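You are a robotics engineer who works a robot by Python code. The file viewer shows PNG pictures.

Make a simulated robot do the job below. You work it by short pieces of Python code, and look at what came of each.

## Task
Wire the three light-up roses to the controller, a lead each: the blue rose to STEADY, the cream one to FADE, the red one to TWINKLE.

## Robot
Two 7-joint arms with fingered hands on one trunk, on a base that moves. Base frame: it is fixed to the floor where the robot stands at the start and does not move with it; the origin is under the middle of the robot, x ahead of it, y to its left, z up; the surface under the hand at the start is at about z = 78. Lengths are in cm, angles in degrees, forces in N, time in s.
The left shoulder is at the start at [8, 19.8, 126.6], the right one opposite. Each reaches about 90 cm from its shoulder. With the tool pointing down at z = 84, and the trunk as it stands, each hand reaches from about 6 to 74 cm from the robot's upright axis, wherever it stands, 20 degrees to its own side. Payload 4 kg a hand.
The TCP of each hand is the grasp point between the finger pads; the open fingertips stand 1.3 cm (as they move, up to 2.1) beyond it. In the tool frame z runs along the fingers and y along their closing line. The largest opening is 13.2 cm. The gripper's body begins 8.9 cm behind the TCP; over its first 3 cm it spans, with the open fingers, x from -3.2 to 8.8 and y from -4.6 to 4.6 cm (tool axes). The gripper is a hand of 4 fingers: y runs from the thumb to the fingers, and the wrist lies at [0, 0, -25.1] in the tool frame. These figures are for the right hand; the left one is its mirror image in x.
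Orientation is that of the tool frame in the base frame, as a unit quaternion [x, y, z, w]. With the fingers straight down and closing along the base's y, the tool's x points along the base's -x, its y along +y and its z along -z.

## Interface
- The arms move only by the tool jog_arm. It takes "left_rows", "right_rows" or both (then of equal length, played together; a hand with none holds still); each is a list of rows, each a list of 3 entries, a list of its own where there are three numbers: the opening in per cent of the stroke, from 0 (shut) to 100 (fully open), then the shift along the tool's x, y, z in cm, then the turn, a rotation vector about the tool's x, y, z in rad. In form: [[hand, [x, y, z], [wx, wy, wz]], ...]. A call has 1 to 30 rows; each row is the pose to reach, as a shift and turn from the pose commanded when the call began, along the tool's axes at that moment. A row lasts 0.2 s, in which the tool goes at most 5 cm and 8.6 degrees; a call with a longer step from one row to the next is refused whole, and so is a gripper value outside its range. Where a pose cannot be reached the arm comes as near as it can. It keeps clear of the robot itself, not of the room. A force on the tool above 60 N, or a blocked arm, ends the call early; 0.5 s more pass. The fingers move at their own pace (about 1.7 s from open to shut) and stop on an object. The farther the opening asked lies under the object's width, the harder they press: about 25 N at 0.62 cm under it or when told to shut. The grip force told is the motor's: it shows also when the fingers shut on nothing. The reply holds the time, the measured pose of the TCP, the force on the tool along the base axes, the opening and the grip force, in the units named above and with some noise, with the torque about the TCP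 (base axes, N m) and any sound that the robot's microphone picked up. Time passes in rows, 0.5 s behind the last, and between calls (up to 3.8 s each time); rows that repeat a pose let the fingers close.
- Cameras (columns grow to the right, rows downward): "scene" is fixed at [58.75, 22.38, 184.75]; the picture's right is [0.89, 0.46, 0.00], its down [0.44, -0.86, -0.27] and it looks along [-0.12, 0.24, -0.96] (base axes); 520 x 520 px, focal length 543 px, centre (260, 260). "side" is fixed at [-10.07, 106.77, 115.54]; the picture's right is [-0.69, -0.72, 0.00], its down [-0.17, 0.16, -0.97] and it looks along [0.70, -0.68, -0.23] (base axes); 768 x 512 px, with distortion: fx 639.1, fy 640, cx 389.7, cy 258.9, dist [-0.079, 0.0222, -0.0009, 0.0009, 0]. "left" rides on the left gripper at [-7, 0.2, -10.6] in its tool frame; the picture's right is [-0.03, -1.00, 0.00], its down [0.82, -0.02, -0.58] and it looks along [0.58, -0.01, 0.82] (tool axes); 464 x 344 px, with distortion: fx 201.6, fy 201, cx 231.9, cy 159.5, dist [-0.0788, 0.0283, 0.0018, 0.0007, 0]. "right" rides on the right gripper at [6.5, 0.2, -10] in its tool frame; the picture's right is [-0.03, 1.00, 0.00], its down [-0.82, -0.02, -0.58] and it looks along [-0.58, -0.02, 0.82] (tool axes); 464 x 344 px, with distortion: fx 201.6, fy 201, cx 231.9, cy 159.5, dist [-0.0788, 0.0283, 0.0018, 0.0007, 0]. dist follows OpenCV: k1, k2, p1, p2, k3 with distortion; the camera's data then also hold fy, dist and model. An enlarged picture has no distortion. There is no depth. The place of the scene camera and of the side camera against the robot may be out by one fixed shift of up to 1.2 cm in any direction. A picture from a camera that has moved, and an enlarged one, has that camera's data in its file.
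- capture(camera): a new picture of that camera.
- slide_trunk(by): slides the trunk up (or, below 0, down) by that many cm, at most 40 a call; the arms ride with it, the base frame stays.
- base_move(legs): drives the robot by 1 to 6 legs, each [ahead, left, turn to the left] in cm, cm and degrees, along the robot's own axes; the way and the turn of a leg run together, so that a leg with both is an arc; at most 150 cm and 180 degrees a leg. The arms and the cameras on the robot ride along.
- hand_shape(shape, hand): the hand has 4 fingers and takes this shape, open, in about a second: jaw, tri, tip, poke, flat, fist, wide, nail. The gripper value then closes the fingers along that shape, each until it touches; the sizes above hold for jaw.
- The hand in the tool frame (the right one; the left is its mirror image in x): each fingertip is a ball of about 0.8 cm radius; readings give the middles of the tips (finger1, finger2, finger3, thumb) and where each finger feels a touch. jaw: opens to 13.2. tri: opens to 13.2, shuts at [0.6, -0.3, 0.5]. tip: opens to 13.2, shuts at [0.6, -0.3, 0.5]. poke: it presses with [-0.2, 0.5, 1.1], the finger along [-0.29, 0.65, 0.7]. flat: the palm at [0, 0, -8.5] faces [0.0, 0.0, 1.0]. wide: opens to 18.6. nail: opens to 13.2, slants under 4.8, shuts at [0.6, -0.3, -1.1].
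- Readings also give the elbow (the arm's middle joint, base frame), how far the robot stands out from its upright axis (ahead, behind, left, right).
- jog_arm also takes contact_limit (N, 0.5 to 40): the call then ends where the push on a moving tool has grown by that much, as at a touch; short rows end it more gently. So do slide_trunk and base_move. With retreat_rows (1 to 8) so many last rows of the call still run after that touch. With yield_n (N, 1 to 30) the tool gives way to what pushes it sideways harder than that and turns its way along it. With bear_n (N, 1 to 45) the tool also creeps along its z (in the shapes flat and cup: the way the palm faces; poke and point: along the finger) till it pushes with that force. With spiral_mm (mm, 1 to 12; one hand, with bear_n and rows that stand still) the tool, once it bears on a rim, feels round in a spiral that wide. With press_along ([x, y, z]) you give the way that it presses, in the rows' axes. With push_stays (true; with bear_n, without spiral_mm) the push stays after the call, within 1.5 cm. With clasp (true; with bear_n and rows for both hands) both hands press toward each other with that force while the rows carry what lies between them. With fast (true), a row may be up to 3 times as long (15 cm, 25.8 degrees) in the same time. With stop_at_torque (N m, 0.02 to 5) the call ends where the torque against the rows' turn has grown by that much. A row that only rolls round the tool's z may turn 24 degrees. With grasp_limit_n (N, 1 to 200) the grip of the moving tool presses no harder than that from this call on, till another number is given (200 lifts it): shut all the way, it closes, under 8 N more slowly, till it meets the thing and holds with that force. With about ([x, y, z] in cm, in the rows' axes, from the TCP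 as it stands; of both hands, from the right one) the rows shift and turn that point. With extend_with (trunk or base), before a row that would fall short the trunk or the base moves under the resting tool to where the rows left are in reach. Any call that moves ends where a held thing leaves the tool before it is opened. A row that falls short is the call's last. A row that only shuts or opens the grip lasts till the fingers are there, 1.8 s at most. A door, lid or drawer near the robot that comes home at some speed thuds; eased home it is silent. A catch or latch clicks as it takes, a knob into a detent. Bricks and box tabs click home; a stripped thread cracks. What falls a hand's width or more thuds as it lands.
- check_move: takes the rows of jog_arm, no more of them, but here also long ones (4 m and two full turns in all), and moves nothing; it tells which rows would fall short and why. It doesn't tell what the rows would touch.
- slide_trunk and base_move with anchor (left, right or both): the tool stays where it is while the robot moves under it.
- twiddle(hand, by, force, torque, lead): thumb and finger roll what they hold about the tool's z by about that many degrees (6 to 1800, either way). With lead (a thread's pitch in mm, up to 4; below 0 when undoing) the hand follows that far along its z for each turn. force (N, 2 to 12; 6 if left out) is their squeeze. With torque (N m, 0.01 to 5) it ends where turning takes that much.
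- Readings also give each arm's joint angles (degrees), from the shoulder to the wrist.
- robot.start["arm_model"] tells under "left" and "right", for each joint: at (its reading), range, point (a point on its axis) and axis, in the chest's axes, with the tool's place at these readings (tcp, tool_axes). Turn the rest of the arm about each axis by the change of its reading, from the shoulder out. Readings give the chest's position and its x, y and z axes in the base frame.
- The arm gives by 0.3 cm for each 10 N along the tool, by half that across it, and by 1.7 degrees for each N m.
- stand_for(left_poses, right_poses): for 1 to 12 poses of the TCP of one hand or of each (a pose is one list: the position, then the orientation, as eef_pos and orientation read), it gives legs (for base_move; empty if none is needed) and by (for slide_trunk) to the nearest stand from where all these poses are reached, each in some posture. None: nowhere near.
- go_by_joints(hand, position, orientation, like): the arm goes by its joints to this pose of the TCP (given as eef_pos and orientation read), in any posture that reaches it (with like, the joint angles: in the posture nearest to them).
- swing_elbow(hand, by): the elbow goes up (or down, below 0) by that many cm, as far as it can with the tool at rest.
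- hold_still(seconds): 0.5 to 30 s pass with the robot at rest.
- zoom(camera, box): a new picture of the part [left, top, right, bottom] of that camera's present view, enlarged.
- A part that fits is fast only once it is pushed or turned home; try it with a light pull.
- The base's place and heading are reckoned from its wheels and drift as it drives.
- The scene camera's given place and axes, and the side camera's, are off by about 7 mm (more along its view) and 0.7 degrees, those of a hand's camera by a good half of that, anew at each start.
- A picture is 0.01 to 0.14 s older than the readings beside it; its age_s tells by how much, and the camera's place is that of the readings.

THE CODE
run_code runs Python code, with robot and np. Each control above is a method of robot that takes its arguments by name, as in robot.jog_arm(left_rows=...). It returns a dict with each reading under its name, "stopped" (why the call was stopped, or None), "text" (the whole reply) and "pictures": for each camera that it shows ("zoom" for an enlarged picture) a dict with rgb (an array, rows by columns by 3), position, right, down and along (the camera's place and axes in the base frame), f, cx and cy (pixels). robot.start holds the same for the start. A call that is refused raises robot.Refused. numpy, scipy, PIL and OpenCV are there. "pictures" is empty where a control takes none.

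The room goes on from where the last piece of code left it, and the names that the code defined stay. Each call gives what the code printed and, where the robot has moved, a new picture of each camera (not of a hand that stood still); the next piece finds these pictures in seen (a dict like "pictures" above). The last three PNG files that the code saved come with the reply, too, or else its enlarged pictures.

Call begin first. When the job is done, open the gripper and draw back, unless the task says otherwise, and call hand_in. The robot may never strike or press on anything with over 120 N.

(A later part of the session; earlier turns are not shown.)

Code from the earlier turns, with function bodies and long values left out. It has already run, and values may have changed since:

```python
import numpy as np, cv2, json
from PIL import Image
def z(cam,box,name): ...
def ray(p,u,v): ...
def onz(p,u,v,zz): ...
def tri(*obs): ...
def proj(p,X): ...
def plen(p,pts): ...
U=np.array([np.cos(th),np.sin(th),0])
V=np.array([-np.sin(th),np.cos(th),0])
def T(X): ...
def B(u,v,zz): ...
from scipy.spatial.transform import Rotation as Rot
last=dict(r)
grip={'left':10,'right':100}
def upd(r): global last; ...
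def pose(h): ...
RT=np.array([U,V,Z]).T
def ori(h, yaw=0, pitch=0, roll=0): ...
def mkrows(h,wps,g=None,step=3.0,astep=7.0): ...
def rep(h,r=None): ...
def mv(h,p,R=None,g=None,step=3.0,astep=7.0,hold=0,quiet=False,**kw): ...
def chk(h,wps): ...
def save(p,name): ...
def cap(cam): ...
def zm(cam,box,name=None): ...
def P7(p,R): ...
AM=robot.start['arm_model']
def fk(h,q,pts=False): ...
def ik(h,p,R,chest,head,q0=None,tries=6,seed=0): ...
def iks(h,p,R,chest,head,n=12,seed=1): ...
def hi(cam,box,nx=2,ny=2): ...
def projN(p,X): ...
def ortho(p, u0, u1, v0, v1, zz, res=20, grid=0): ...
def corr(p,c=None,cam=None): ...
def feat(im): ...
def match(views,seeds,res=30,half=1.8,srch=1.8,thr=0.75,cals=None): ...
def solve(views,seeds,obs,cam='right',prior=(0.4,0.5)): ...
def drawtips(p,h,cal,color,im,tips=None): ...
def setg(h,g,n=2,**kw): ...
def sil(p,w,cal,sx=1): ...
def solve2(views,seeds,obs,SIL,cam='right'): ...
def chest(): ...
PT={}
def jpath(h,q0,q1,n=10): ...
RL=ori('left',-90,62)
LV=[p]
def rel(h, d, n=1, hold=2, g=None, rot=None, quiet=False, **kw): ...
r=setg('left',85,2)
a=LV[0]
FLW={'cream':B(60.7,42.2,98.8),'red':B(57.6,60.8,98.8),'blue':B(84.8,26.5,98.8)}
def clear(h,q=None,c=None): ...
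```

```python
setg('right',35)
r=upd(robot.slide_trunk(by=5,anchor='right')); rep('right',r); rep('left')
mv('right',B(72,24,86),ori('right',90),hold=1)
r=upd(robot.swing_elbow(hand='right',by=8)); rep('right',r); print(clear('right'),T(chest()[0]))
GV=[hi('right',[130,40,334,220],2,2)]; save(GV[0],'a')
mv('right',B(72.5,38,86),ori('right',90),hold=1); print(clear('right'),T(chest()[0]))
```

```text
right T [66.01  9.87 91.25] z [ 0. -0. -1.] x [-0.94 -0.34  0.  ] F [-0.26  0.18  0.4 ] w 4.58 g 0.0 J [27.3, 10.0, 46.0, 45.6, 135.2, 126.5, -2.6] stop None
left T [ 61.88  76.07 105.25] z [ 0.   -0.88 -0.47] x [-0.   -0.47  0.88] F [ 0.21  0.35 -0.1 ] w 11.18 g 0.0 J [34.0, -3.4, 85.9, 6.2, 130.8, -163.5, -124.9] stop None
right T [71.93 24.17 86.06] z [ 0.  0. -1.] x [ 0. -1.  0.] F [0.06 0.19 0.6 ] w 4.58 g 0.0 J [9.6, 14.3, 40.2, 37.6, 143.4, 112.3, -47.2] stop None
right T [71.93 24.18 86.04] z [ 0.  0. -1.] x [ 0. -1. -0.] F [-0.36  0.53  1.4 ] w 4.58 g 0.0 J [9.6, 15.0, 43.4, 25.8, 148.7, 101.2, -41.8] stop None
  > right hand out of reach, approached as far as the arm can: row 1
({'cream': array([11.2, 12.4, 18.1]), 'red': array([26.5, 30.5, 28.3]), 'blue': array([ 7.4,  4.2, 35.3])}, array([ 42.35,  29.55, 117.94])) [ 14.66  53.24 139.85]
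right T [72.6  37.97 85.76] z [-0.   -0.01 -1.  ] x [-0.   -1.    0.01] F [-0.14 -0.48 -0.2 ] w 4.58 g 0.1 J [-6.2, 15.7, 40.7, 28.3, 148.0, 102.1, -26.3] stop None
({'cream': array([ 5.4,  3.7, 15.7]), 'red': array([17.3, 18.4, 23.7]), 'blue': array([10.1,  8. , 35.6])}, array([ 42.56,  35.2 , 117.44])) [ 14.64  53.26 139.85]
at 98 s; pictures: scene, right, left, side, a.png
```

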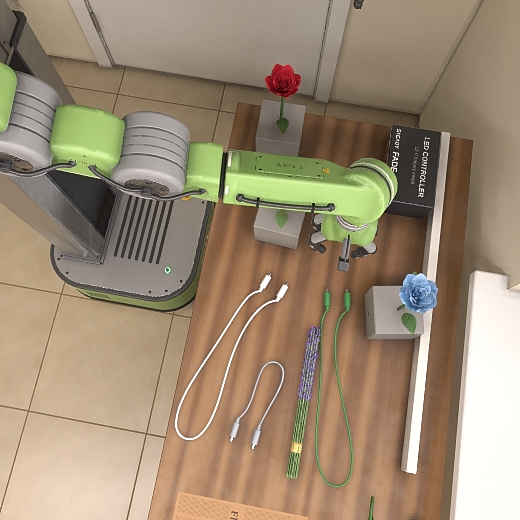

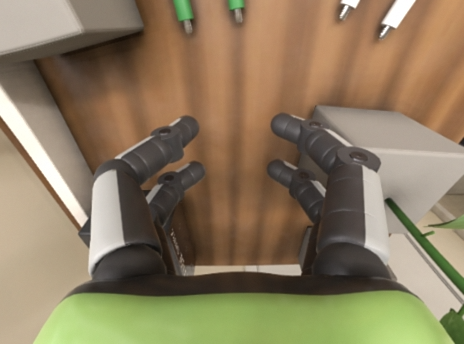

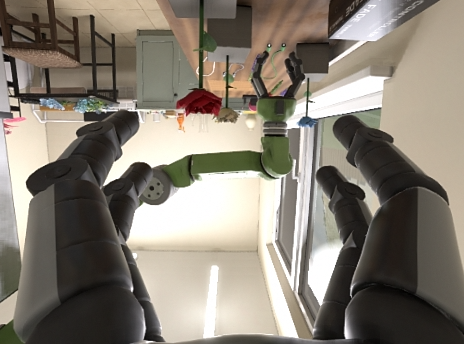

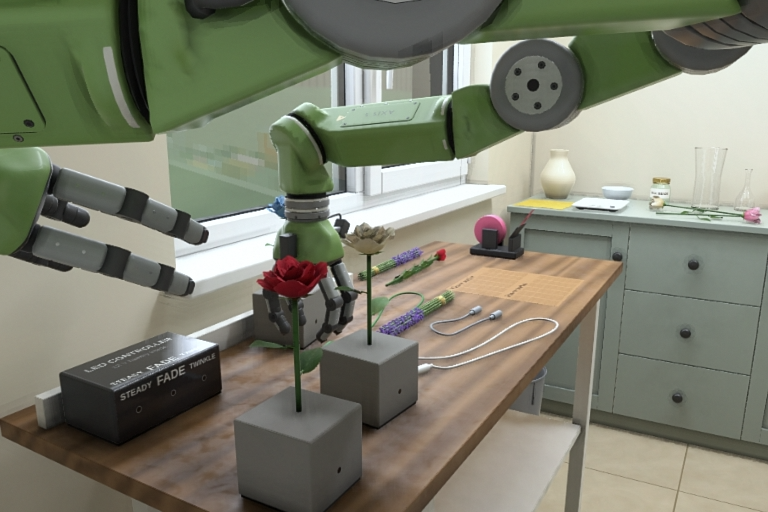

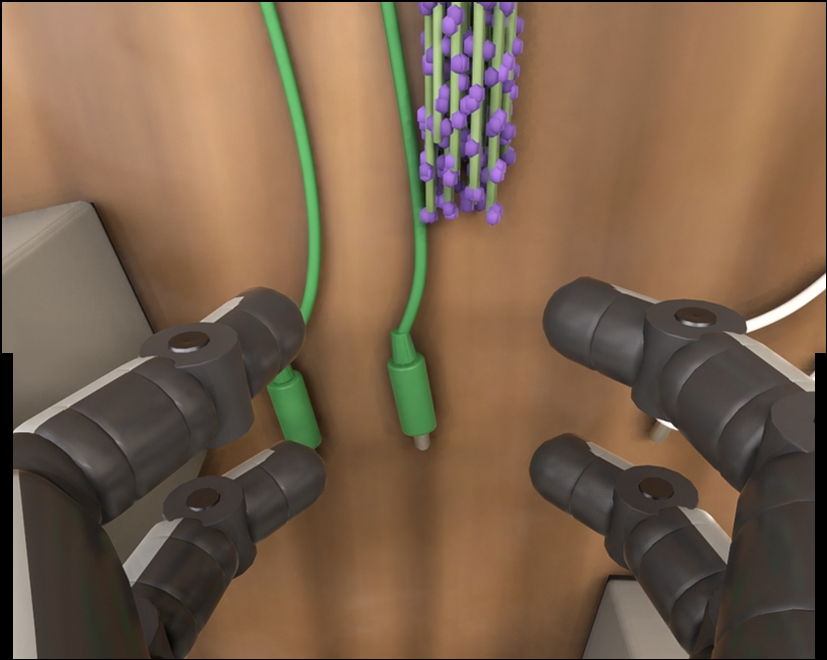

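```python
GV.append(hi('right',[160,0,420,70],4,1))
def shoulder(h):
    c,hd=chest(); return c+Rot.from_euler('z',hd,degrees=True).apply(AM[h]['point'][1])
def reach(h,p,R): return (np.array(p)-R.apply([0,0,25.1]))-shoulder(h)
def fit_trunk(h,p,R,L=63.3,lo=118,hi_=141,tol=1.0,anchor=None,only_down=False):
    d=reach(h,p,R); hd=np.linalg.norm(d[:2]); want=d[2]+np.sqrt(max(L*L-hd*hd,0)); cz=chest()[0][2]
    by=float(np.clip(cz+want,lo,hi_)-cz)
    if abs(by)>tol and not(only_down and by>0):
        r=upd(robot.slide_trunk(by=by,anchor=anchor or h))
        if r['stopped']: rep(h,r)
    return by
mv('right',B(72.5,50,86),ori('right',90),hold=1); print(clear('right'),T(chest()[0]))
print(fit_trunk('right',B(73,56.5,85),ori('right',0)))
mv('right',B(73,56.5,85),ori('right',70)); print(clear('right'),T(chest()[0]))
mv('right',B(73,56.5,85),ori('right',0),hold=2); print(clear('right'),T(chest()[0]))
KV=[hi('right',[150,120,314,240],2,2)]; save(KV[0],'a')
```

```text
right T [72.63 49.84 86.15] z [ 0.  0. -1.] x [-0. -1. -0.] F [0.47 0.17 1.1 ] w 4.58 g 0.0 J [-19.0, 24.6, 32.4, 26.5, 149.3, 99.8, -12.5] stop None
({'cream': array([ 6.3,  5.3, 14.8]), 'red': array([10.5,  9.8, 20.1]), 'blue': array([18.4, 17.5, 36. ])}, array([ 44.07,  40.39, 118.57])) [ 14.71  53.19 139.9 ]
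-0.25158541747080676
right T [73.09 56.75 84.95] z [-0.    0.01 -1.  ] x [-0.34 -0.94 -0.01] F [-0.43 -0.39  0.2 ] w 4.58 g 0.1 J [-25.4, 41.8, 13.5, 21.5, 153.2, 91.2, 17.4] stop None
({'cream': array([ 8.3, 10.2, 15.4]), 'red': array([ 7.8,  7.2, 18.4]), 'blue': array([23.5, 23.5, 36.1])}, array([ 46.75,  44.46, 120.87])) [ 14.7   53.19 139.91]
right T [72.85 56.11 85.1 ] z [-0. -0. -1.] x [-1.  0.  0.] F [-0.37 -0.2   0.2 ] w 4.58 g 0.0 J [-25.3, 39.9, 10.4, 30.1, 150.6, 96.3, 85.2] stop None
  > right_mean force: [0.0, 0.28, -0.11]
({'cream': array([ 7.6,  9.7, 14.3]), 'red': array([ 7.4,  7. , 17.7]), 'blue': array([23.4, 23.3, 35.9])}, array([ 45.84,  44.01, 119.14])) [ 14.72  53.21 139.9 ]
at 104 s; pictures: scene, right, side, a.png
```

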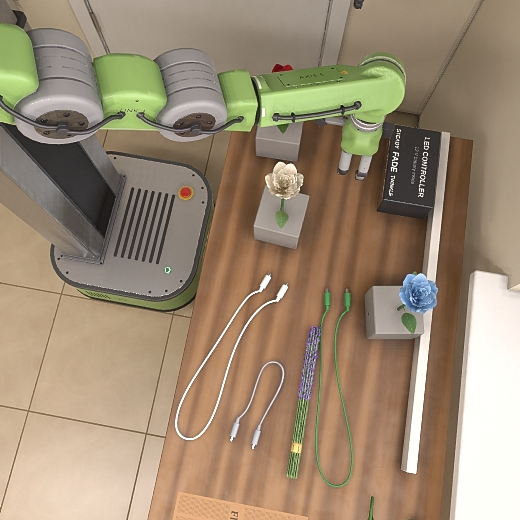

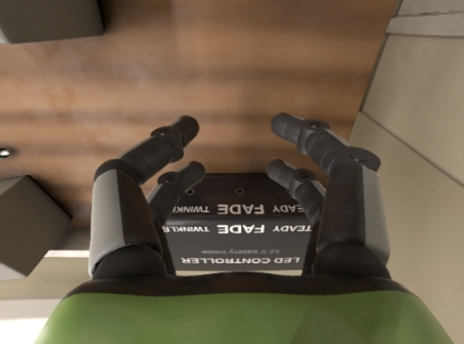

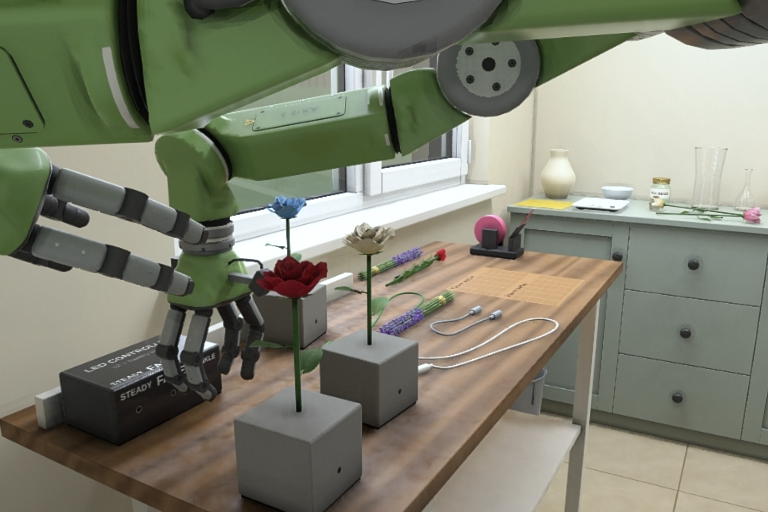

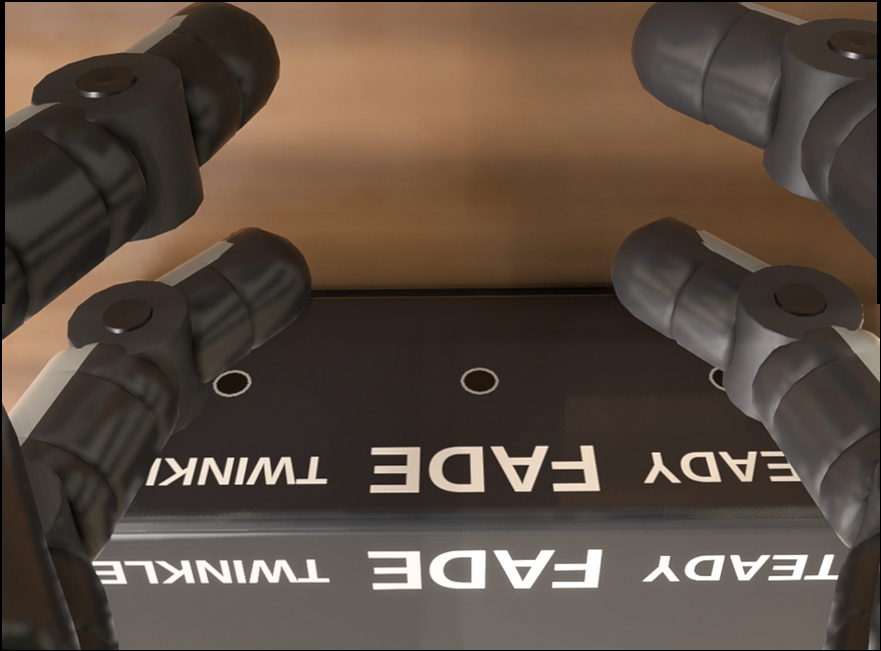

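```python
R0=ori('right',0)
print(fit_trunk('right',B(76.5,61.6,81.5),R0,L=63.6))
mv('right',B(74.5,60.5,82),R0,hold=2); print(clear('right'),T(chest()[0]))
KV.append(hi('right',[150,150,314,250],2,1))
mv('right',B(74.5,56.6,82),R0,hold=2,quiet=True)
print(fit_trunk('right',B(76.5,51.6,81.5),R0))
mv('right',B(74.5,52.6,82),R0,hold=2); print(clear('right'),T(chest()[0]))
KV.append(hi('right',[150,150,314,250],2,1))
save(KV[1],'a');save(KV[2],'b')
```

```text
-16.539408580168498
right T [74.   59.91 82.11] z [-0. -0. -1.] x [-1. -0.  0.] F [-0.26  0.18  0.9 ] w 4.58 g 0.0 J [-28.0, 63.7, -8.2, 14.1, 156.1, 82.4, 93.5] stop None
  > right hand out of reach, approached as far as the arm can: row 2 (row 2: the arm is stretched; short by 0.8 cm and 0.0 degrees)
({'cream': array([ 8.8, 13.3, 15.2]), 'red': array([ 5.7,  7.4, 16.7]), 'blue': array([25.6, 26.4, 35.5])}, array([ 49.44,  47.4 , 121.48])) [ 14.48  53.25 135.37]
-2.2819342259281257
right T [74.54 52.55 81.97] z [ 0.  0. -1.] x [-1.  0. -0.] F [-0.3  0.4 -0.1] w 4.58 g 0.1 J [-20.8, 39.5, 5.9, 44.4, 145.2, 109.0, 75.3] stop None
  > right_mean force: [0.34, -0.62, -0.19]
({'cream': array([1.7, 8.3, 8.1]), 'red': array([ 6.1,  9.9, 14.1]), 'blue': array([18.5, 19.2, 32.5])}, array([ 45.7 ,  41.92, 111.05])) [ 14.58  53.3  133.16]
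at 112 s; pictures: scene, right, left, side, a.png, b.png
```

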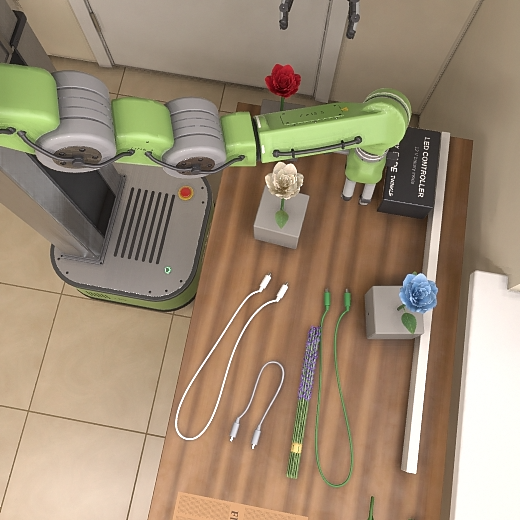

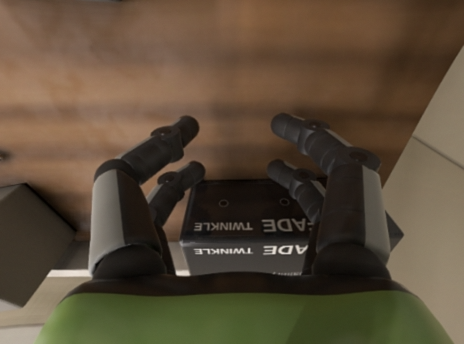

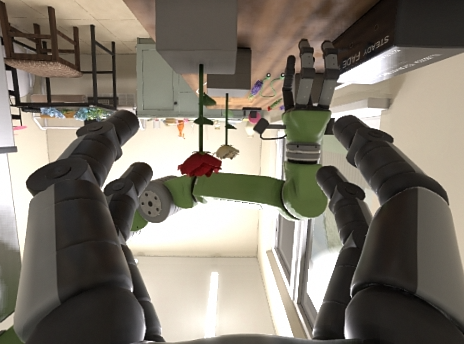

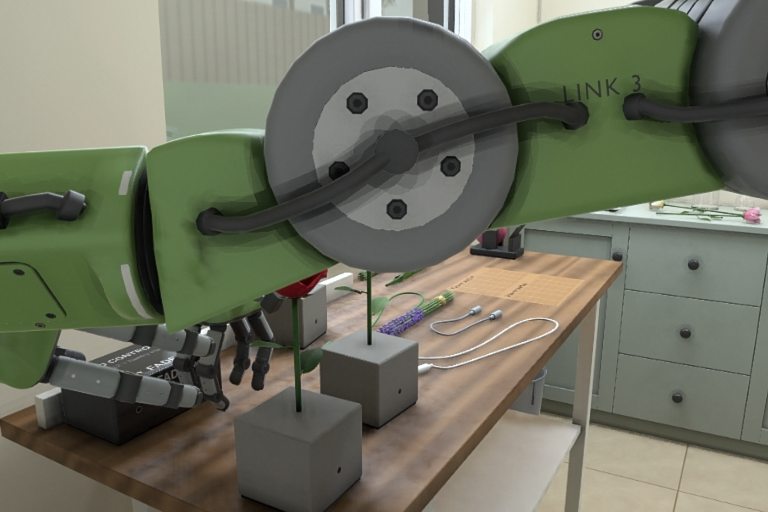

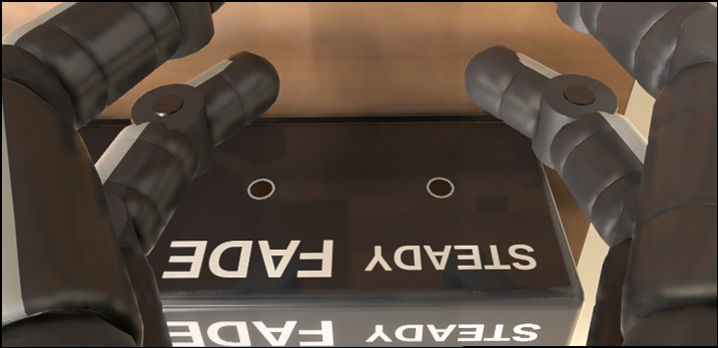

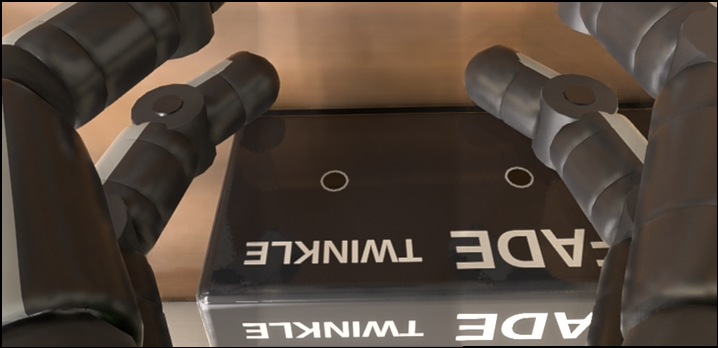

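```python
K=[corr(p) for p in KV]
X,e=tri((K[0],479.5,381),(K[1],261,188.5),(K[2],519,177.5)); print('fade',T(X),e); PT['fade']=X
def onu(p,x,y,u,n=None):
    n=U if n is None else n
    o,d=ray(p,x,y); return o+d*(u-o@n)/(d@n)
uf=X@U
print('tw',T(onu(K[0],232.5,382.5,uf)),T(onu(K[2],334.5,181,uf)),T(tri((K[0],232.5,382.5),(K[2],334.5,181))[0]))
print('st',T(onu(K[1],440,187.5,uf)))
print('fade',[T(onu(k,*x,uf)) for k,x in zip(K,[(479.5,381),(261,188.5),(519,177.5)])])
print('bottom',T(onu(K[0],460,288,uf+0.15)),'top',T(onu(K[0],460,520,uf)))
print('ring',np.linalg.norm(onu(K[0],460.5,381,uf)-onu(K[0],498.5,381,uf)),np.linalg.norm(onu(K[0],465,381,uf)-onu(K[0],494,381,uf)))
rep('left'); print(last['trunk travel left (down, up)'],T(chest()[0]))
O=[ortho(corr(p),56,80,22,34,78.7,40,1) for p in GV]
Image.fromarray(np.hstack(O)).save('a.png')
```

```text
fade [79.72 56.58 81.41] [0.07, 0.02, 0.07]
tw [79.72 51.41 81.22] [79.72 51.46 81.43] [79.39 51.51 81.65]
st [79.72 61.69 81.48]
fade [array([79.72, 56.56, 81.32]), array([79.72, 56.59, 81.41]), array([79.72, 56.56, 81.5 ])]
bottom [79.87 56.21 78.07] top [79.72 56.1  84.82]
ring 0.7868408774519314 0.6004836985392894
left T [61.78 76.09 96.92] z [ 0.   -0.88 -0.47] x [-0.   -0.47  0.88] F [-0.54 -0.05 -0.2 ] w 11.18 g 0.0 J [34.1, -3.1, 71.9, 19.2, 129.2, -162.2, -126.8] stop None
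[-74.2, 9.8] [ 14.58  53.3  133.16]
at 112 s; pictures: a.png
```

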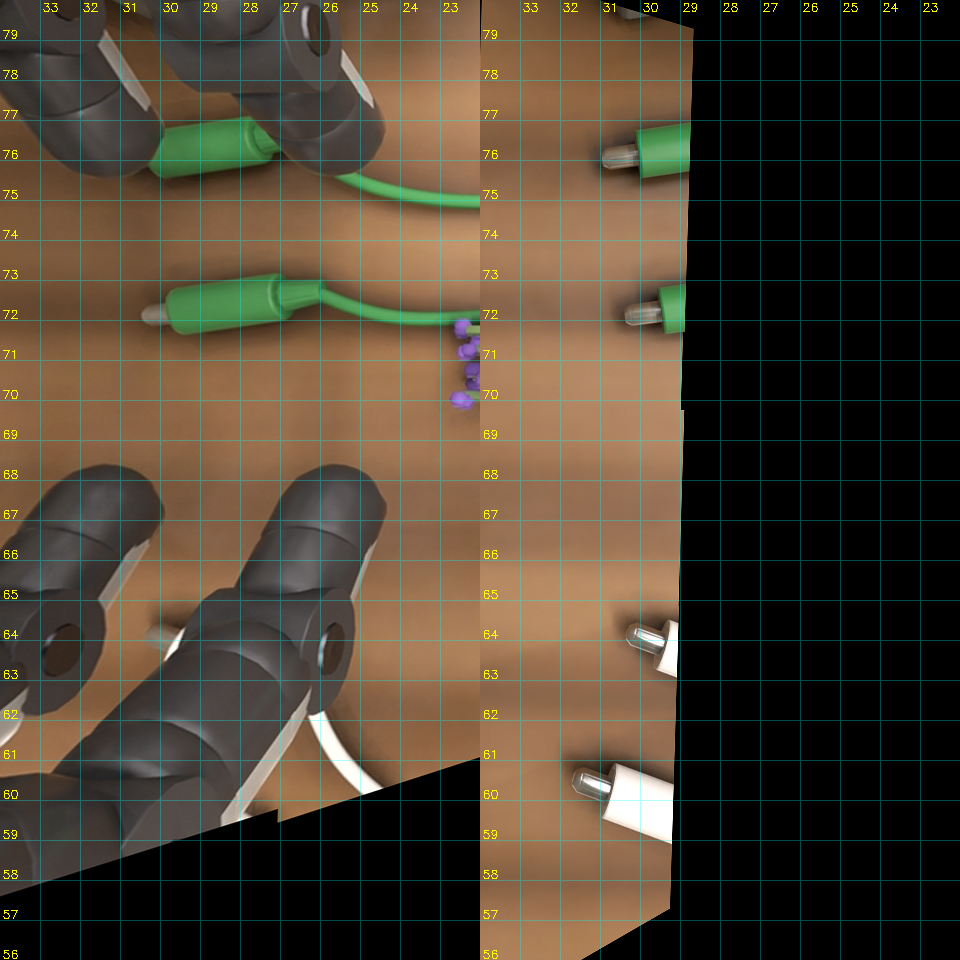

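```python
PT['steady']=B(79.75,61.69,81.42);PT['fade']=B(79.75,56.57,81.4);PT['twinkle']=B(79.75,51.45,81.4)
mv('right',B(73,54,86),R0,g=17,hold=1,quiet=True)
r=upd(robot.slide_trunk(by=5,anchor='right')); rep('right',r); print(T(chest()[0]))
mv('right',B(73,54,86),ori('right',90),hold=1); print(clear('right'),T(chest()[0]))
mv('right',B(72.6,42,86),ori('right',90),hold=1); print(clear('right'),T(chest()[0]))
mv('right',B(72.6,26.3,84),ori('right',97),hold=2); print(clear('right'),T(chest()[0]))
mv('right',B(72.62,26.27,81.8),ori('right',97),hold=2); print(clear('right'),T(chest()[0]))
p=hi('right',[170,90,294,210],2,2); save(p,'a')
Image.fromarray(ortho(corr(p),68,80,21,33,78.7,60,1)).save('b.png')
```

```text
right T [73.05 54.16 85.89] z [ 0.  0. -1.] x [-1. -0. -0.] F [-0.29  0.09 -0.1 ] w 2.13 g 0.0 J [-22.9, 35.7, 9.7, 44.1, 145.5, 108.3, 77.1] stop None
[ 14.77  53.28 137.92]
right T [73.   53.9  86.03] z [-0. -0. -1.] x [-0. -1.  0.] F [-0.26 -0.86 -0.1 ] w 2.13 g 0.2 J [-23.0, 33.1, 16.5, 38.8, 145.7, 107.2, -12.2] stop None
({'cream': array([ 6.1,  8.2, 12.1]), 'red': array([ 8. ,  8. , 16.7]), 'blue': array([21.7, 21.2, 35. ])}, array([ 44.73,  42.47, 115.77])) [ 14.77  53.28 137.91]
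right T [72.61 41.79 85.96] z [-0. -0. -1.] x [-0. -1.  0.] F [-0.91 -1.29  0.  ] w 2.13 g 0.1 J [-10.5, 20.3, 25.6, 47.4, 142.2, 114.1, -28.0] stop None
({'cream': array([ 4.3,  3.1, 12.6]), 'red': array([14. , 15.3, 20.5]), 'blue': array([12.5, 10.8, 34.7])}, array([ 42.33,  36.69, 113.12])) [ 14.75  53.24 137.91]
right T [72.66 26.46 83.71] z [ 0. -0. -1.] x [ 0.12 -0.99  0.  ] F [0.03 0.1  0.8 ] w 2.13 g 0.1 J [7.0, 20.8, 24.3, 44.6, 145.2, 108.6, -49.4] stop None
  > right_mean force: [0.29, -0.22, -0.04]
({'cream': array([ 7.8, 11. , 14.6]), 'red': array([23.7, 28.8, 25.5]), 'blue': array([ 5.3,  3.3, 33.7])}, array([ 42.3 ,  30.44, 112.96])) [ 14.59  53.19 137.92]
right T [72.67 25.97 82.05] z [ 0. -0. -1.] x [ 0.13 -0.99  0.  ] F [-0.38  0.11  0.3 ] w 2.13 g 0.0 J [7.2, 22.8, 20.9, 42.6, 147.3, 104.0, -47.9] stop None
  > right_mean force: [-0.15, -0.15, -0.13]
({'cream': array([ 7.1, 11.1, 14.4]), 'red': array([23.6, 28.9, 25.4]), 'blue': array([ 4.1,  3.4, 33.4])}, array([ 42.57,  30.3 , 112.83])) [ 14.56  53.17 137.92]
at 122 s; pictures: scene, right, left, side, a.png, b.png
```

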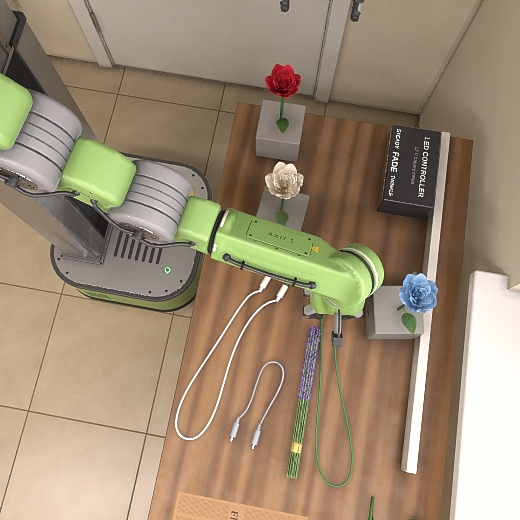

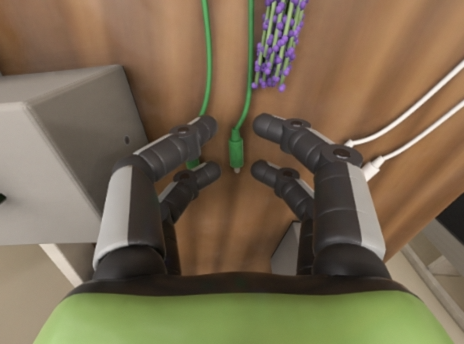

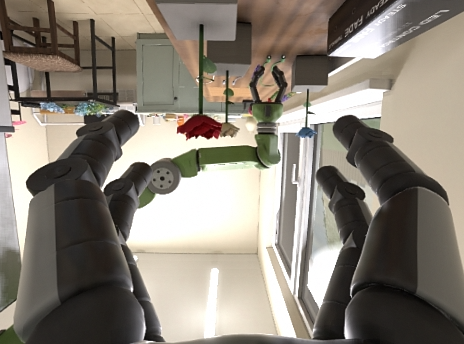

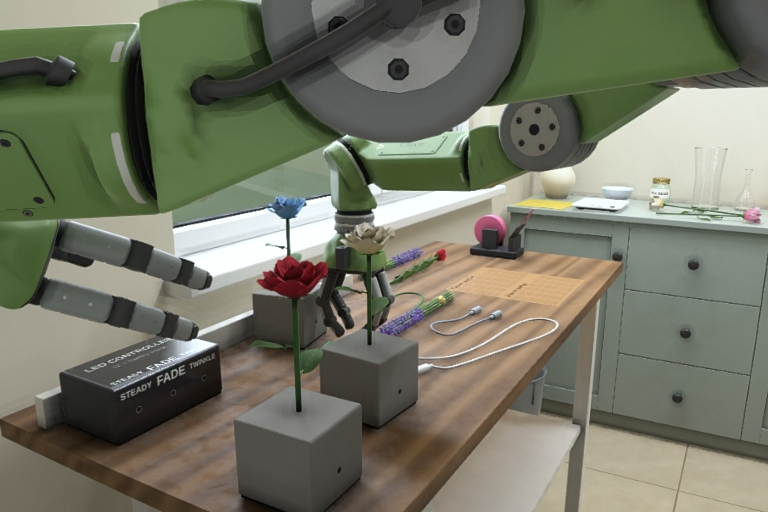

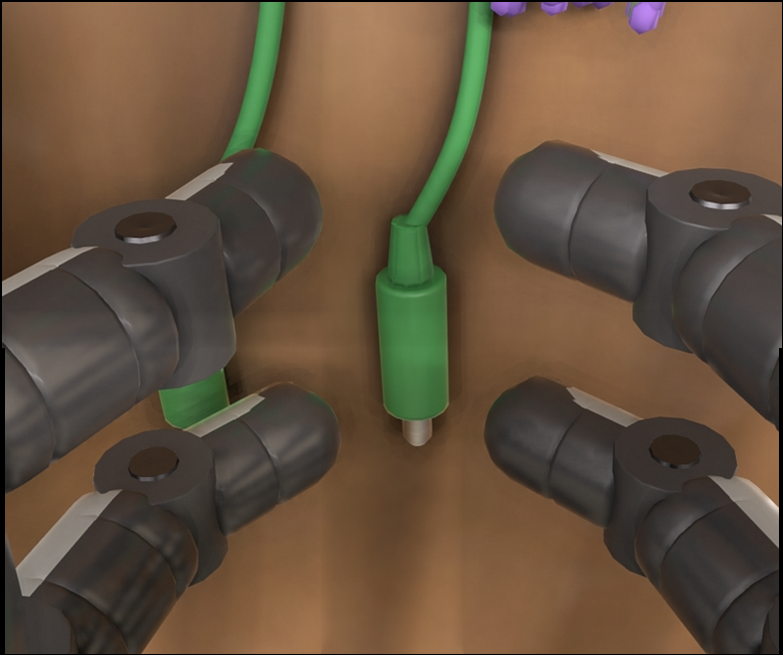

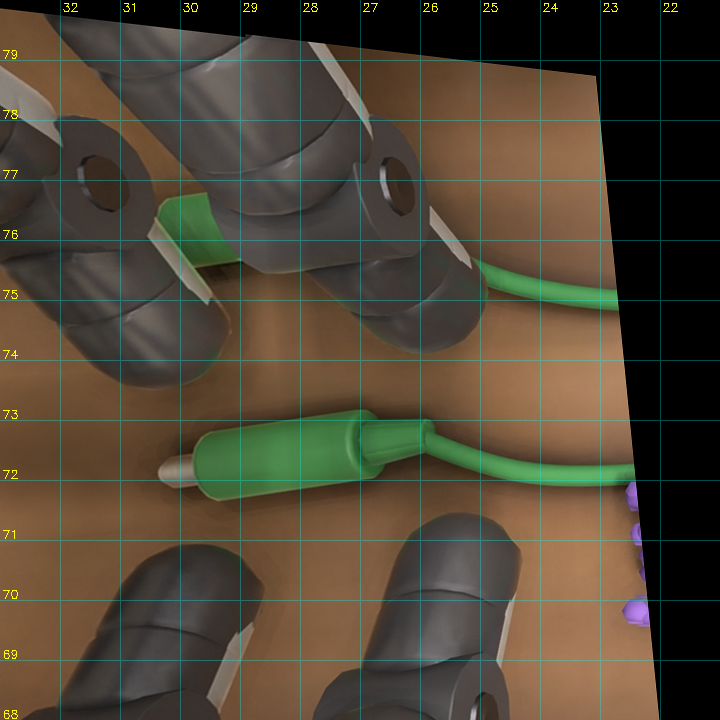

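```python
def still(s=0.6): return upd(robot.hold_still(seconds=s))
def mvp(h,p,R,tol=0.05,n=3,quiet=False,**kw):
    r=None
    for i in range(n):
        still(0.5); P,Rm=pose(h)
        if i>0 and np.linalg.norm(P-p)<tol and np.degrees((Rm.inv()*R).magnitude())<0.35: break
        r=mv(h,p,R,hold=2,quiet=True,**kw)
        if r['stopped']: break
    if not quiet: rep(h,r)
    return r
Rg=ori('right',97.6)
mvp('right',B(72.68,26.13,80.3),Rg)
r=rel('right',[0,0,-1.4],14,2,contact_limit=2.5)
r=still(); rep('right',r)
p=hi('right',[180,100,284,220],1,1); save(p,'a')
```

```text
right T [72.73 26.17 80.2 ] z [ 0.01 -0.   -1.  ] x [ 0.13 -0.99  0.  ] F [ 0.11 -0.66 -0.3 ] w 2.13 g 0.0 J [7.3, 24.7, 17.8, 40.8, 149.4, 99.8, -46.0] stop None
  > right_mean force: [0.45, -0.13, -0.41]
right T [72.66 26.19 79.54] z [ 0.01 -0.   -1.  ] x [ 0.13 -0.99  0.  ] F [-0.1   0.03  0.9 ] w 2.28 g 0.1 J [7.2, 25.5, 16.4, 39.9, 150.2, 97.8, -45.0] stop stopped in row 11 (right hand): the force on the tool changed by as much as was asked; the commanded pose now lies on the row's line, as far along as the tool got
  > stopped in row 11 (right hand): the force on the tool changed by as much as was asked; the commanded pose now lies on the row's line, as far along as the tool got
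right T [72.66 26.19 79.55] z [ 0.01 -0.   -1.  ] x [ 0.13 -0.99  0.  ] F [ 0.77 -0.23 -0.2 ] w 2.31 g 0.2 J [7.2, 25.6, 16.4, 39.9, 150.3, 97.8, -45.1] stop None
  > right_mean force: [-0.36, -0.33, 0.52]
at 130 s; pictures: scene, right, side, a.png
```

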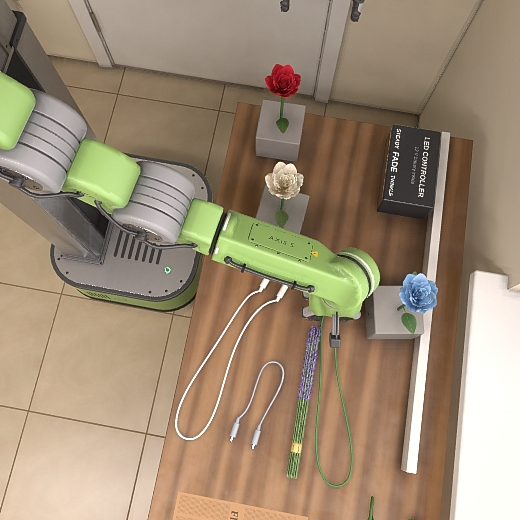

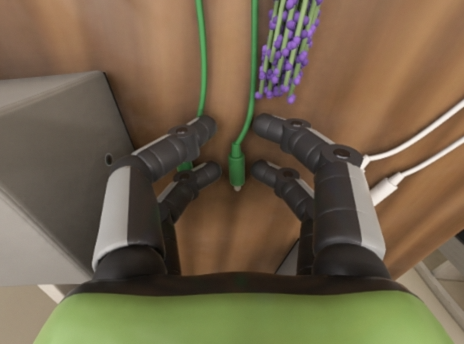

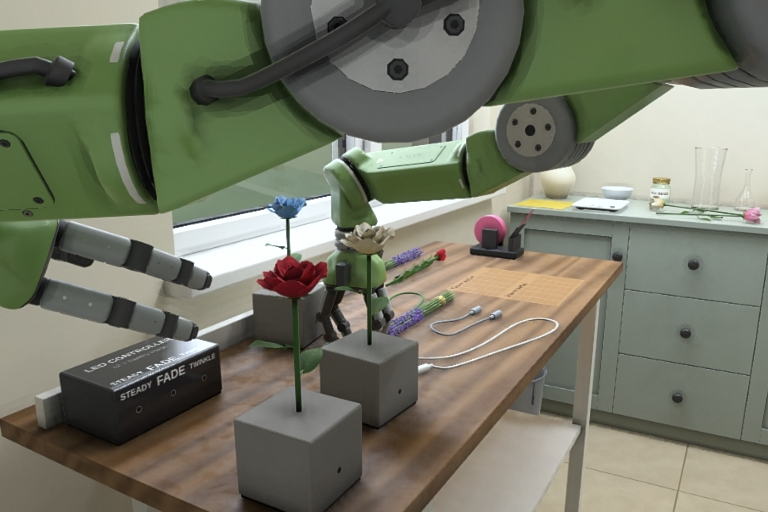

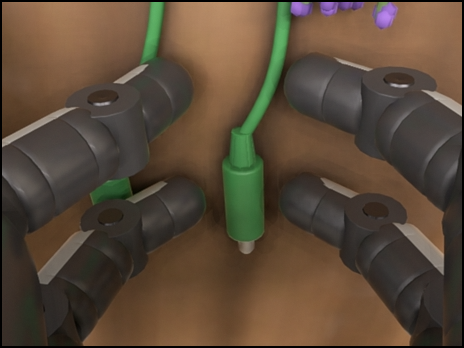

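```python
r=rel('right',[0,0,-0.1],1,3); print(last['right_fingertips'])
for g in (12,8,0):
    r=setg('right',g,2); rep('right',r)
print(last['right_fingertips'])
p=hi('right',[190,110,284,210],1,1); save(p,'a')
r=rel('right',[0,0,2],4,2); print(last['right_fingertips'])
p=hi('right',[190,110,284,210],1,1); save(p,'b')
```

```text
right T [72.66 26.22 79.43] z [ 0.01 -0.   -1.  ] x [ 0.13 -0.99  0.  ] F [0.37 0.2  2.9 ] w 2.25 g 0.0 J [7.2, 25.5, 16.4, 39.9, 150.3, 97.7, -45.0] stop None
  > right_mean force: [0.14, 0.0, 1.2]
  > right_touch: [[1.88, 1.75, 1.42], [-1.83, 1.78, 1.43], -, -]
[[1.85, 1.87, 0.47], [-1.74, 1.91, 0.59], [-1.75, -1.83, 0.53], [1.84, -1.86, 0.47]]
right T [72.66 26.19 79.5 ] z [ 0.01  0.   -1.  ] x [ 0.13 -0.99  0.  ] F [-0.49  0.46  3.2 ] w 1.54 g 0.0 J [7.2, 25.5, 16.4, 39.9, 150.3, 97.7, -45.1] stop None
  > right_mean force: [-0.26, -0.21, 2.03]
  > right_touch: [-, [-1.95, 1.53, 1.51], [-1.94, -1.67, 1.57], -]
right T [72.64 26.19 79.45] z [ 0.01  0.   -1.  ] x [ 0.13 -0.99  0.  ] F [-0.08  0.44  3.8 ] w 0.83 g 3.1 J [7.2, 25.5, 16.3, 39.9, 150.3, 97.7, -45.1] stop None
  > right_mean force: [0.01, 0.08, 1.36]
  > right_touch: [-, [-1.93, 0.47, 0.59], [-1.75, -0.55, 0.66], -]
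right T [72.64 26.25 79.52] z [ 0.  0. -1.] x [ 0.12 -0.99 -0.  ] F [-1.32  0.81  3.4 ] w 0.01 g 20.2 J [7.1, 25.5, 16.4, 39.9, 150.1, 97.9, -45.0] stop None
  > right_mean force: [-0.61, 0.12, 3.81]
  > right_touch: [-, [-1.86, 0.48, 0.71], [-1.82, -0.52, 0.64], -]
[[1.9, 0.55, 0.61], [-1.79, 0.97, 0.44], [-1.78, -1.0, 0.31], [1.81, -0.27, 0.51]]
right T [72.71 26.12 81.32] z [ 0. -0. -1.] x [ 0.13 -0.99  0.  ] F [-0.63 -0.02  0.  ] w 0.01 g 13.1 J [7.3, 23.2, 19.8, 42.3, 148.2, 102.5, -47.2] stop None
  > right_mean force: [-0.16, 0.03, 0.19]
[[1.9, 0.55, 0.61], [-1.85, 0.5, 0.27], [-1.86, -0.64, 0.23], [1.76, -0.4, 0.54]]
at 136 s; pictures: scene, right, side, a.png, b.png
```

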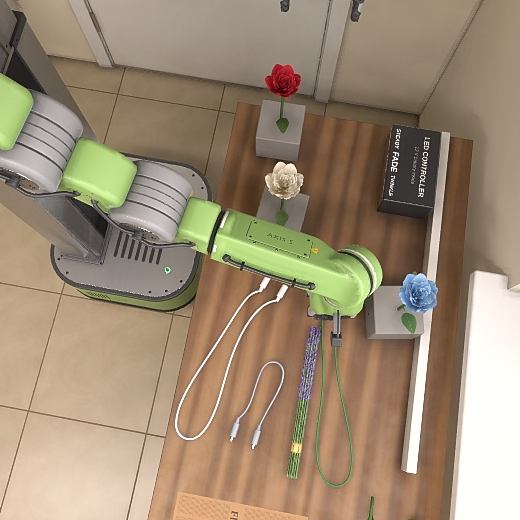

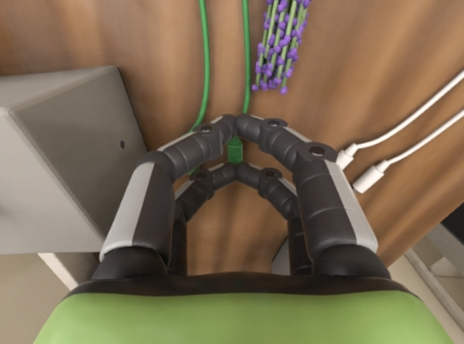

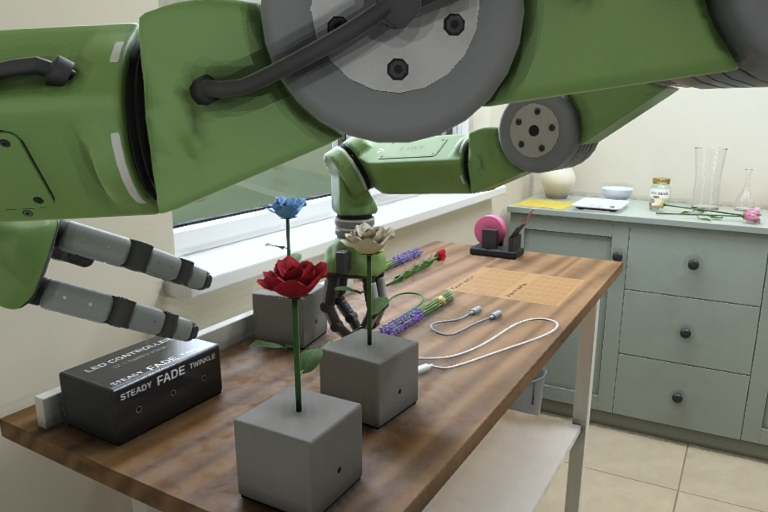

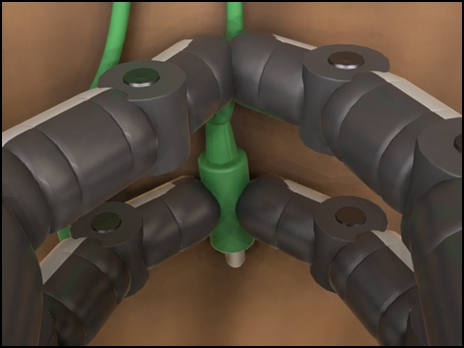

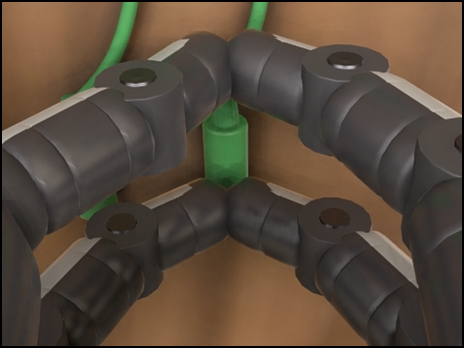

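```python
setg('right',17,1)
mv('right',B(71,26,92),Rg,hold=1,quiet=True)
mv('right',B(70,20,93),Rg,hold=1); print(clear('right'))
r=upd(robot.hand_shape(shape='nail',hand='right')); rep('right',r); print(last['right_fingertips'])
for g in (40,30,18,10):
    r=setg('right',g,2); print(g,last['right_width'],last['right_fingertips'])
p=hi('right',[160,70,314,210],2,2); save(p,'a')
zm('left',[235,25,300,125],'b')
```

```text
right T [69.84 19.83 92.76] z [-0. -0. -1.] x [ 0.13 -0.99  0.  ] F [-0.38  0.11 -0.7 ] w 2.25 g 0.1 J [14.8, 11.3, 42.2, 50.0, 132.8, 130.1, -70.5] stop None
({'cream': array([15. , 15.3, 17.9]), 'red': array([28.8, 33.9, 28.8]), 'blue': array([14.7,  7.7, 35.9])}, array([ 40.27,  28.05, 114.3 ]))
right T [69.86 19.84 92.8 ] z [-0.   -0.01 -1.  ] x [ 0.13 -0.99  0.  ] F [-0.52  0.36  0.1 ] w 12.26 g 0.0 J [14.8, 11.4, 42.2, 49.9, 132.7, 130.2, -70.5] stop None
[[1.76, 7.24, 0.55], [-1.85, 7.25, 0.63], [-1.78, -7.29, 0.59], [1.86, -7.28, 0.59]]
40 5.23 [[1.87, 3.37, -0.72], [-1.83, 3.41, -0.81], [-1.8, -3.43, -0.75], [1.87, -3.43, -0.76]]
30 4.07 [[1.8, 2.8, -1.14], [-1.74, 2.85, -1.15], [-1.75, -2.77, -1.06], [1.78, -2.72, -1.07]]
18 2.29 [[1.83, 1.6, -1.19], [-1.8, 1.74, -1.16], [-1.83, -1.68, -1.18], [1.76, -1.97, -1.27]]
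10 1.09 [[1.82, 1.3, -1.09], [-1.87, 1.29, -1.08], [-1.75, -1.35, -1.1], [1.8, -1.41, -1.12]]
at 146 s; pictures: scene, right, side, a.png, b.png
```

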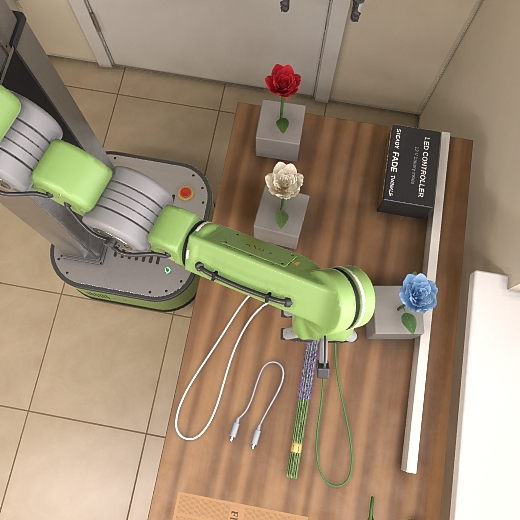

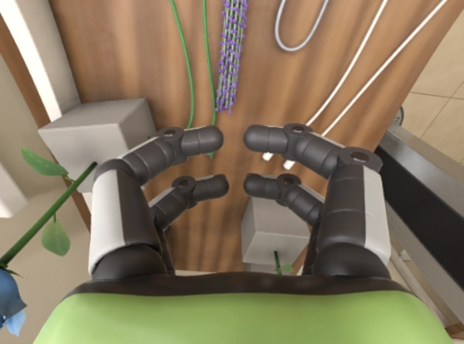

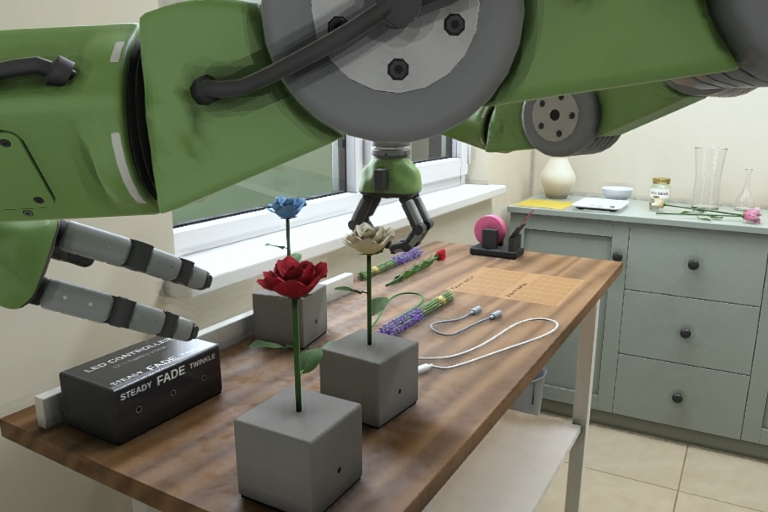

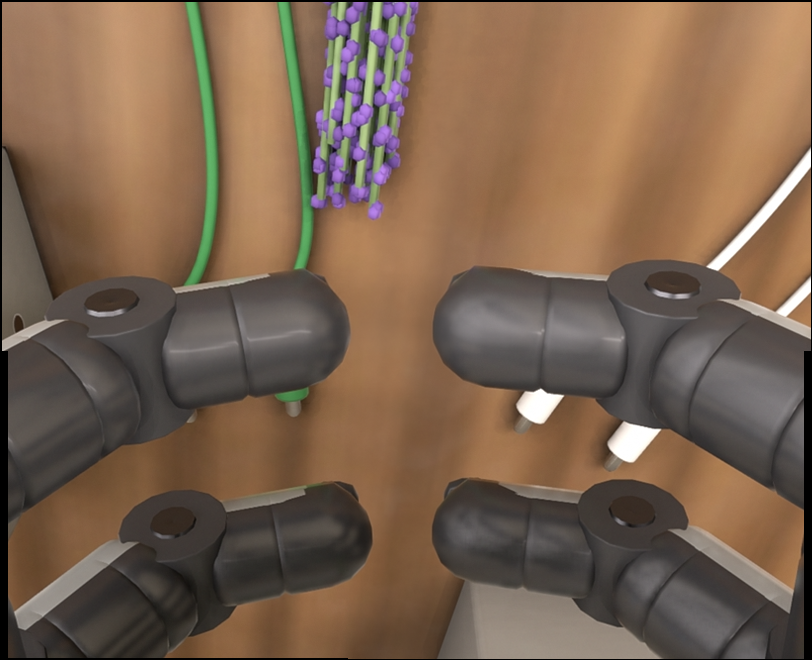

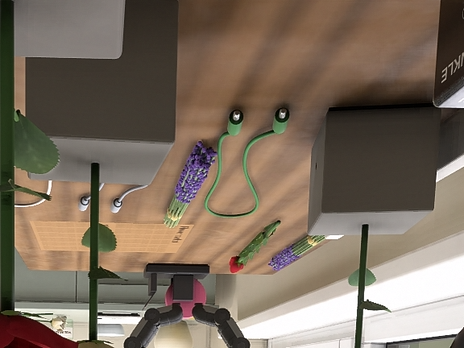

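```python
r=upd(robot.hand_shape(shape='jaw',hand='right')); setg('right',17,1)
mv('right',B(72.3,26,86),Rg,hold=1,quiet=True)
mvp('right',B(72.68,26.13,81.8),Rg)
p=hi('right',[170,90,294,210],1,1)
Image.fromarray(ortho(corr(p),68,80,21,33,78.7,60,1)).save('b.png')
```

```text
right T [72.61 26.06 81.89] z [-0. -0. -1.] x [ 0.13 -0.99  0.  ] F [ 0.21  0.35 -0.6 ] w 2.16 g 0.1 J [7.2, 23.3, 20.2, 42.7, 147.3, 104.2, -48.4] stop None
  > right_mean force: [-0.11, 0.09, 0.29]
at 155 s; pictures: scene, right, side, b.png
```

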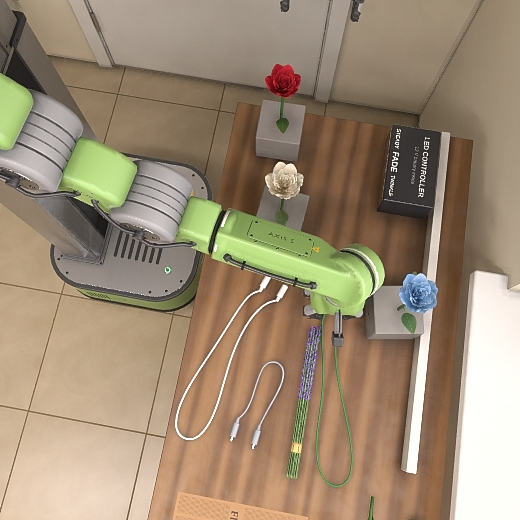

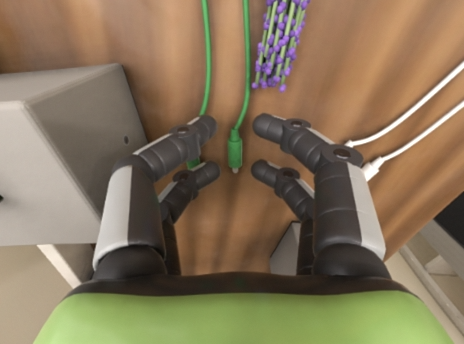

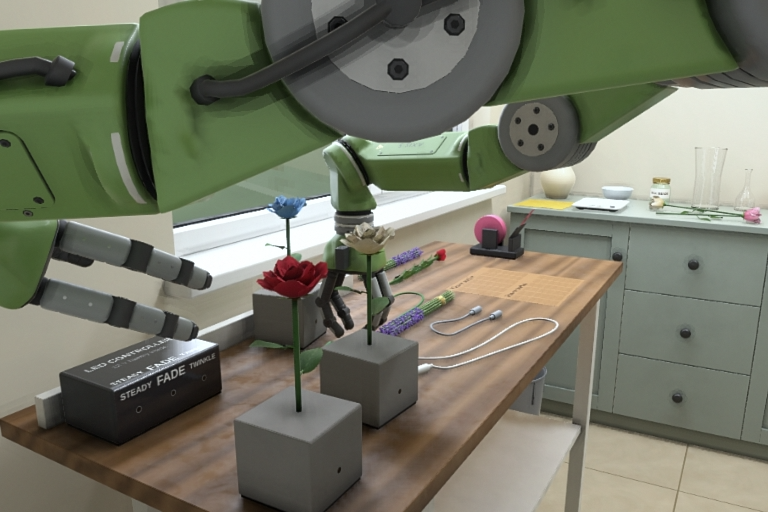

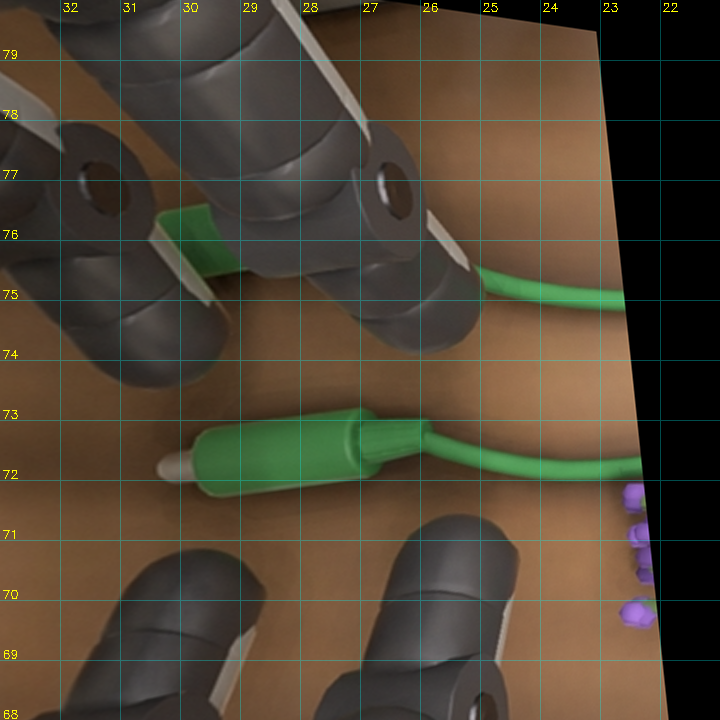

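```python
mvp('right',B(72.7,26.2,80.0),Rg,quiet=True)
r=rel('right',[0,0,-0.65],5,3)
r=setg('right',10,2); r=setg('right',6.5,3); rep('right',r); print(last['right_fingertips'])
r=rel('right',[0,0,1.2],3,3); print(last['right_fingertips'])
p=hi('right',[190,110,284,210],1,1); save(p,'b')
zm('left',[245,45,295,90],'a')
```

```text
right T [72.59 26.21 79.61] z [-0. -0. -1.] x [ 0.13 -0.99  0.  ] F [1.32 0.23 3.7 ] w 2.19 g 0.0 J [7.1, 26.2, 15.7, 39.8, 149.9, 98.1, -45.5] stop None
  > right_mean force: [1.01, 0.27, 2.86]
right T [72.59 26.24 79.57] z [-0.01 -0.   -1.  ] x [ 0.13 -0.99  0.  ] F [0.78 0.5  2.2 ] w 0.9 g 0.0 J [7.1, 26.5, 15.6, 39.6, 150.0, 98.1, -45.6] stop None
  > right_mean force: [0.16, 0.19, 1.94]
  > right_touch: [-, [-1.65, 0.57, 0.66], -, -]
[[1.8, 1.0, 0.45], [-1.77, 1.33, 0.56], [-1.77, -1.3, 0.61], [1.83, -1.21, 0.53]]
right T [72.5  26.26 80.46] z [-0. -0. -1.] x [ 0.13 -0.99  0.  ] F [-0.11  0.66  0.4 ] w 0.92 g 0.1 J [7.1, 24.7, 17.7, 41.2, 148.7, 101.0, -46.8] stop None
  > right_mean force: [-0.3, -0.43, 0.06]
[[1.78, 1.31, 0.55], [-1.85, 1.38, 0.49], [-1.81, -1.18, 0.59], [1.83, -1.21, 0.53]]
at 165 s; pictures: scene, right, side, b.png, a.png
```

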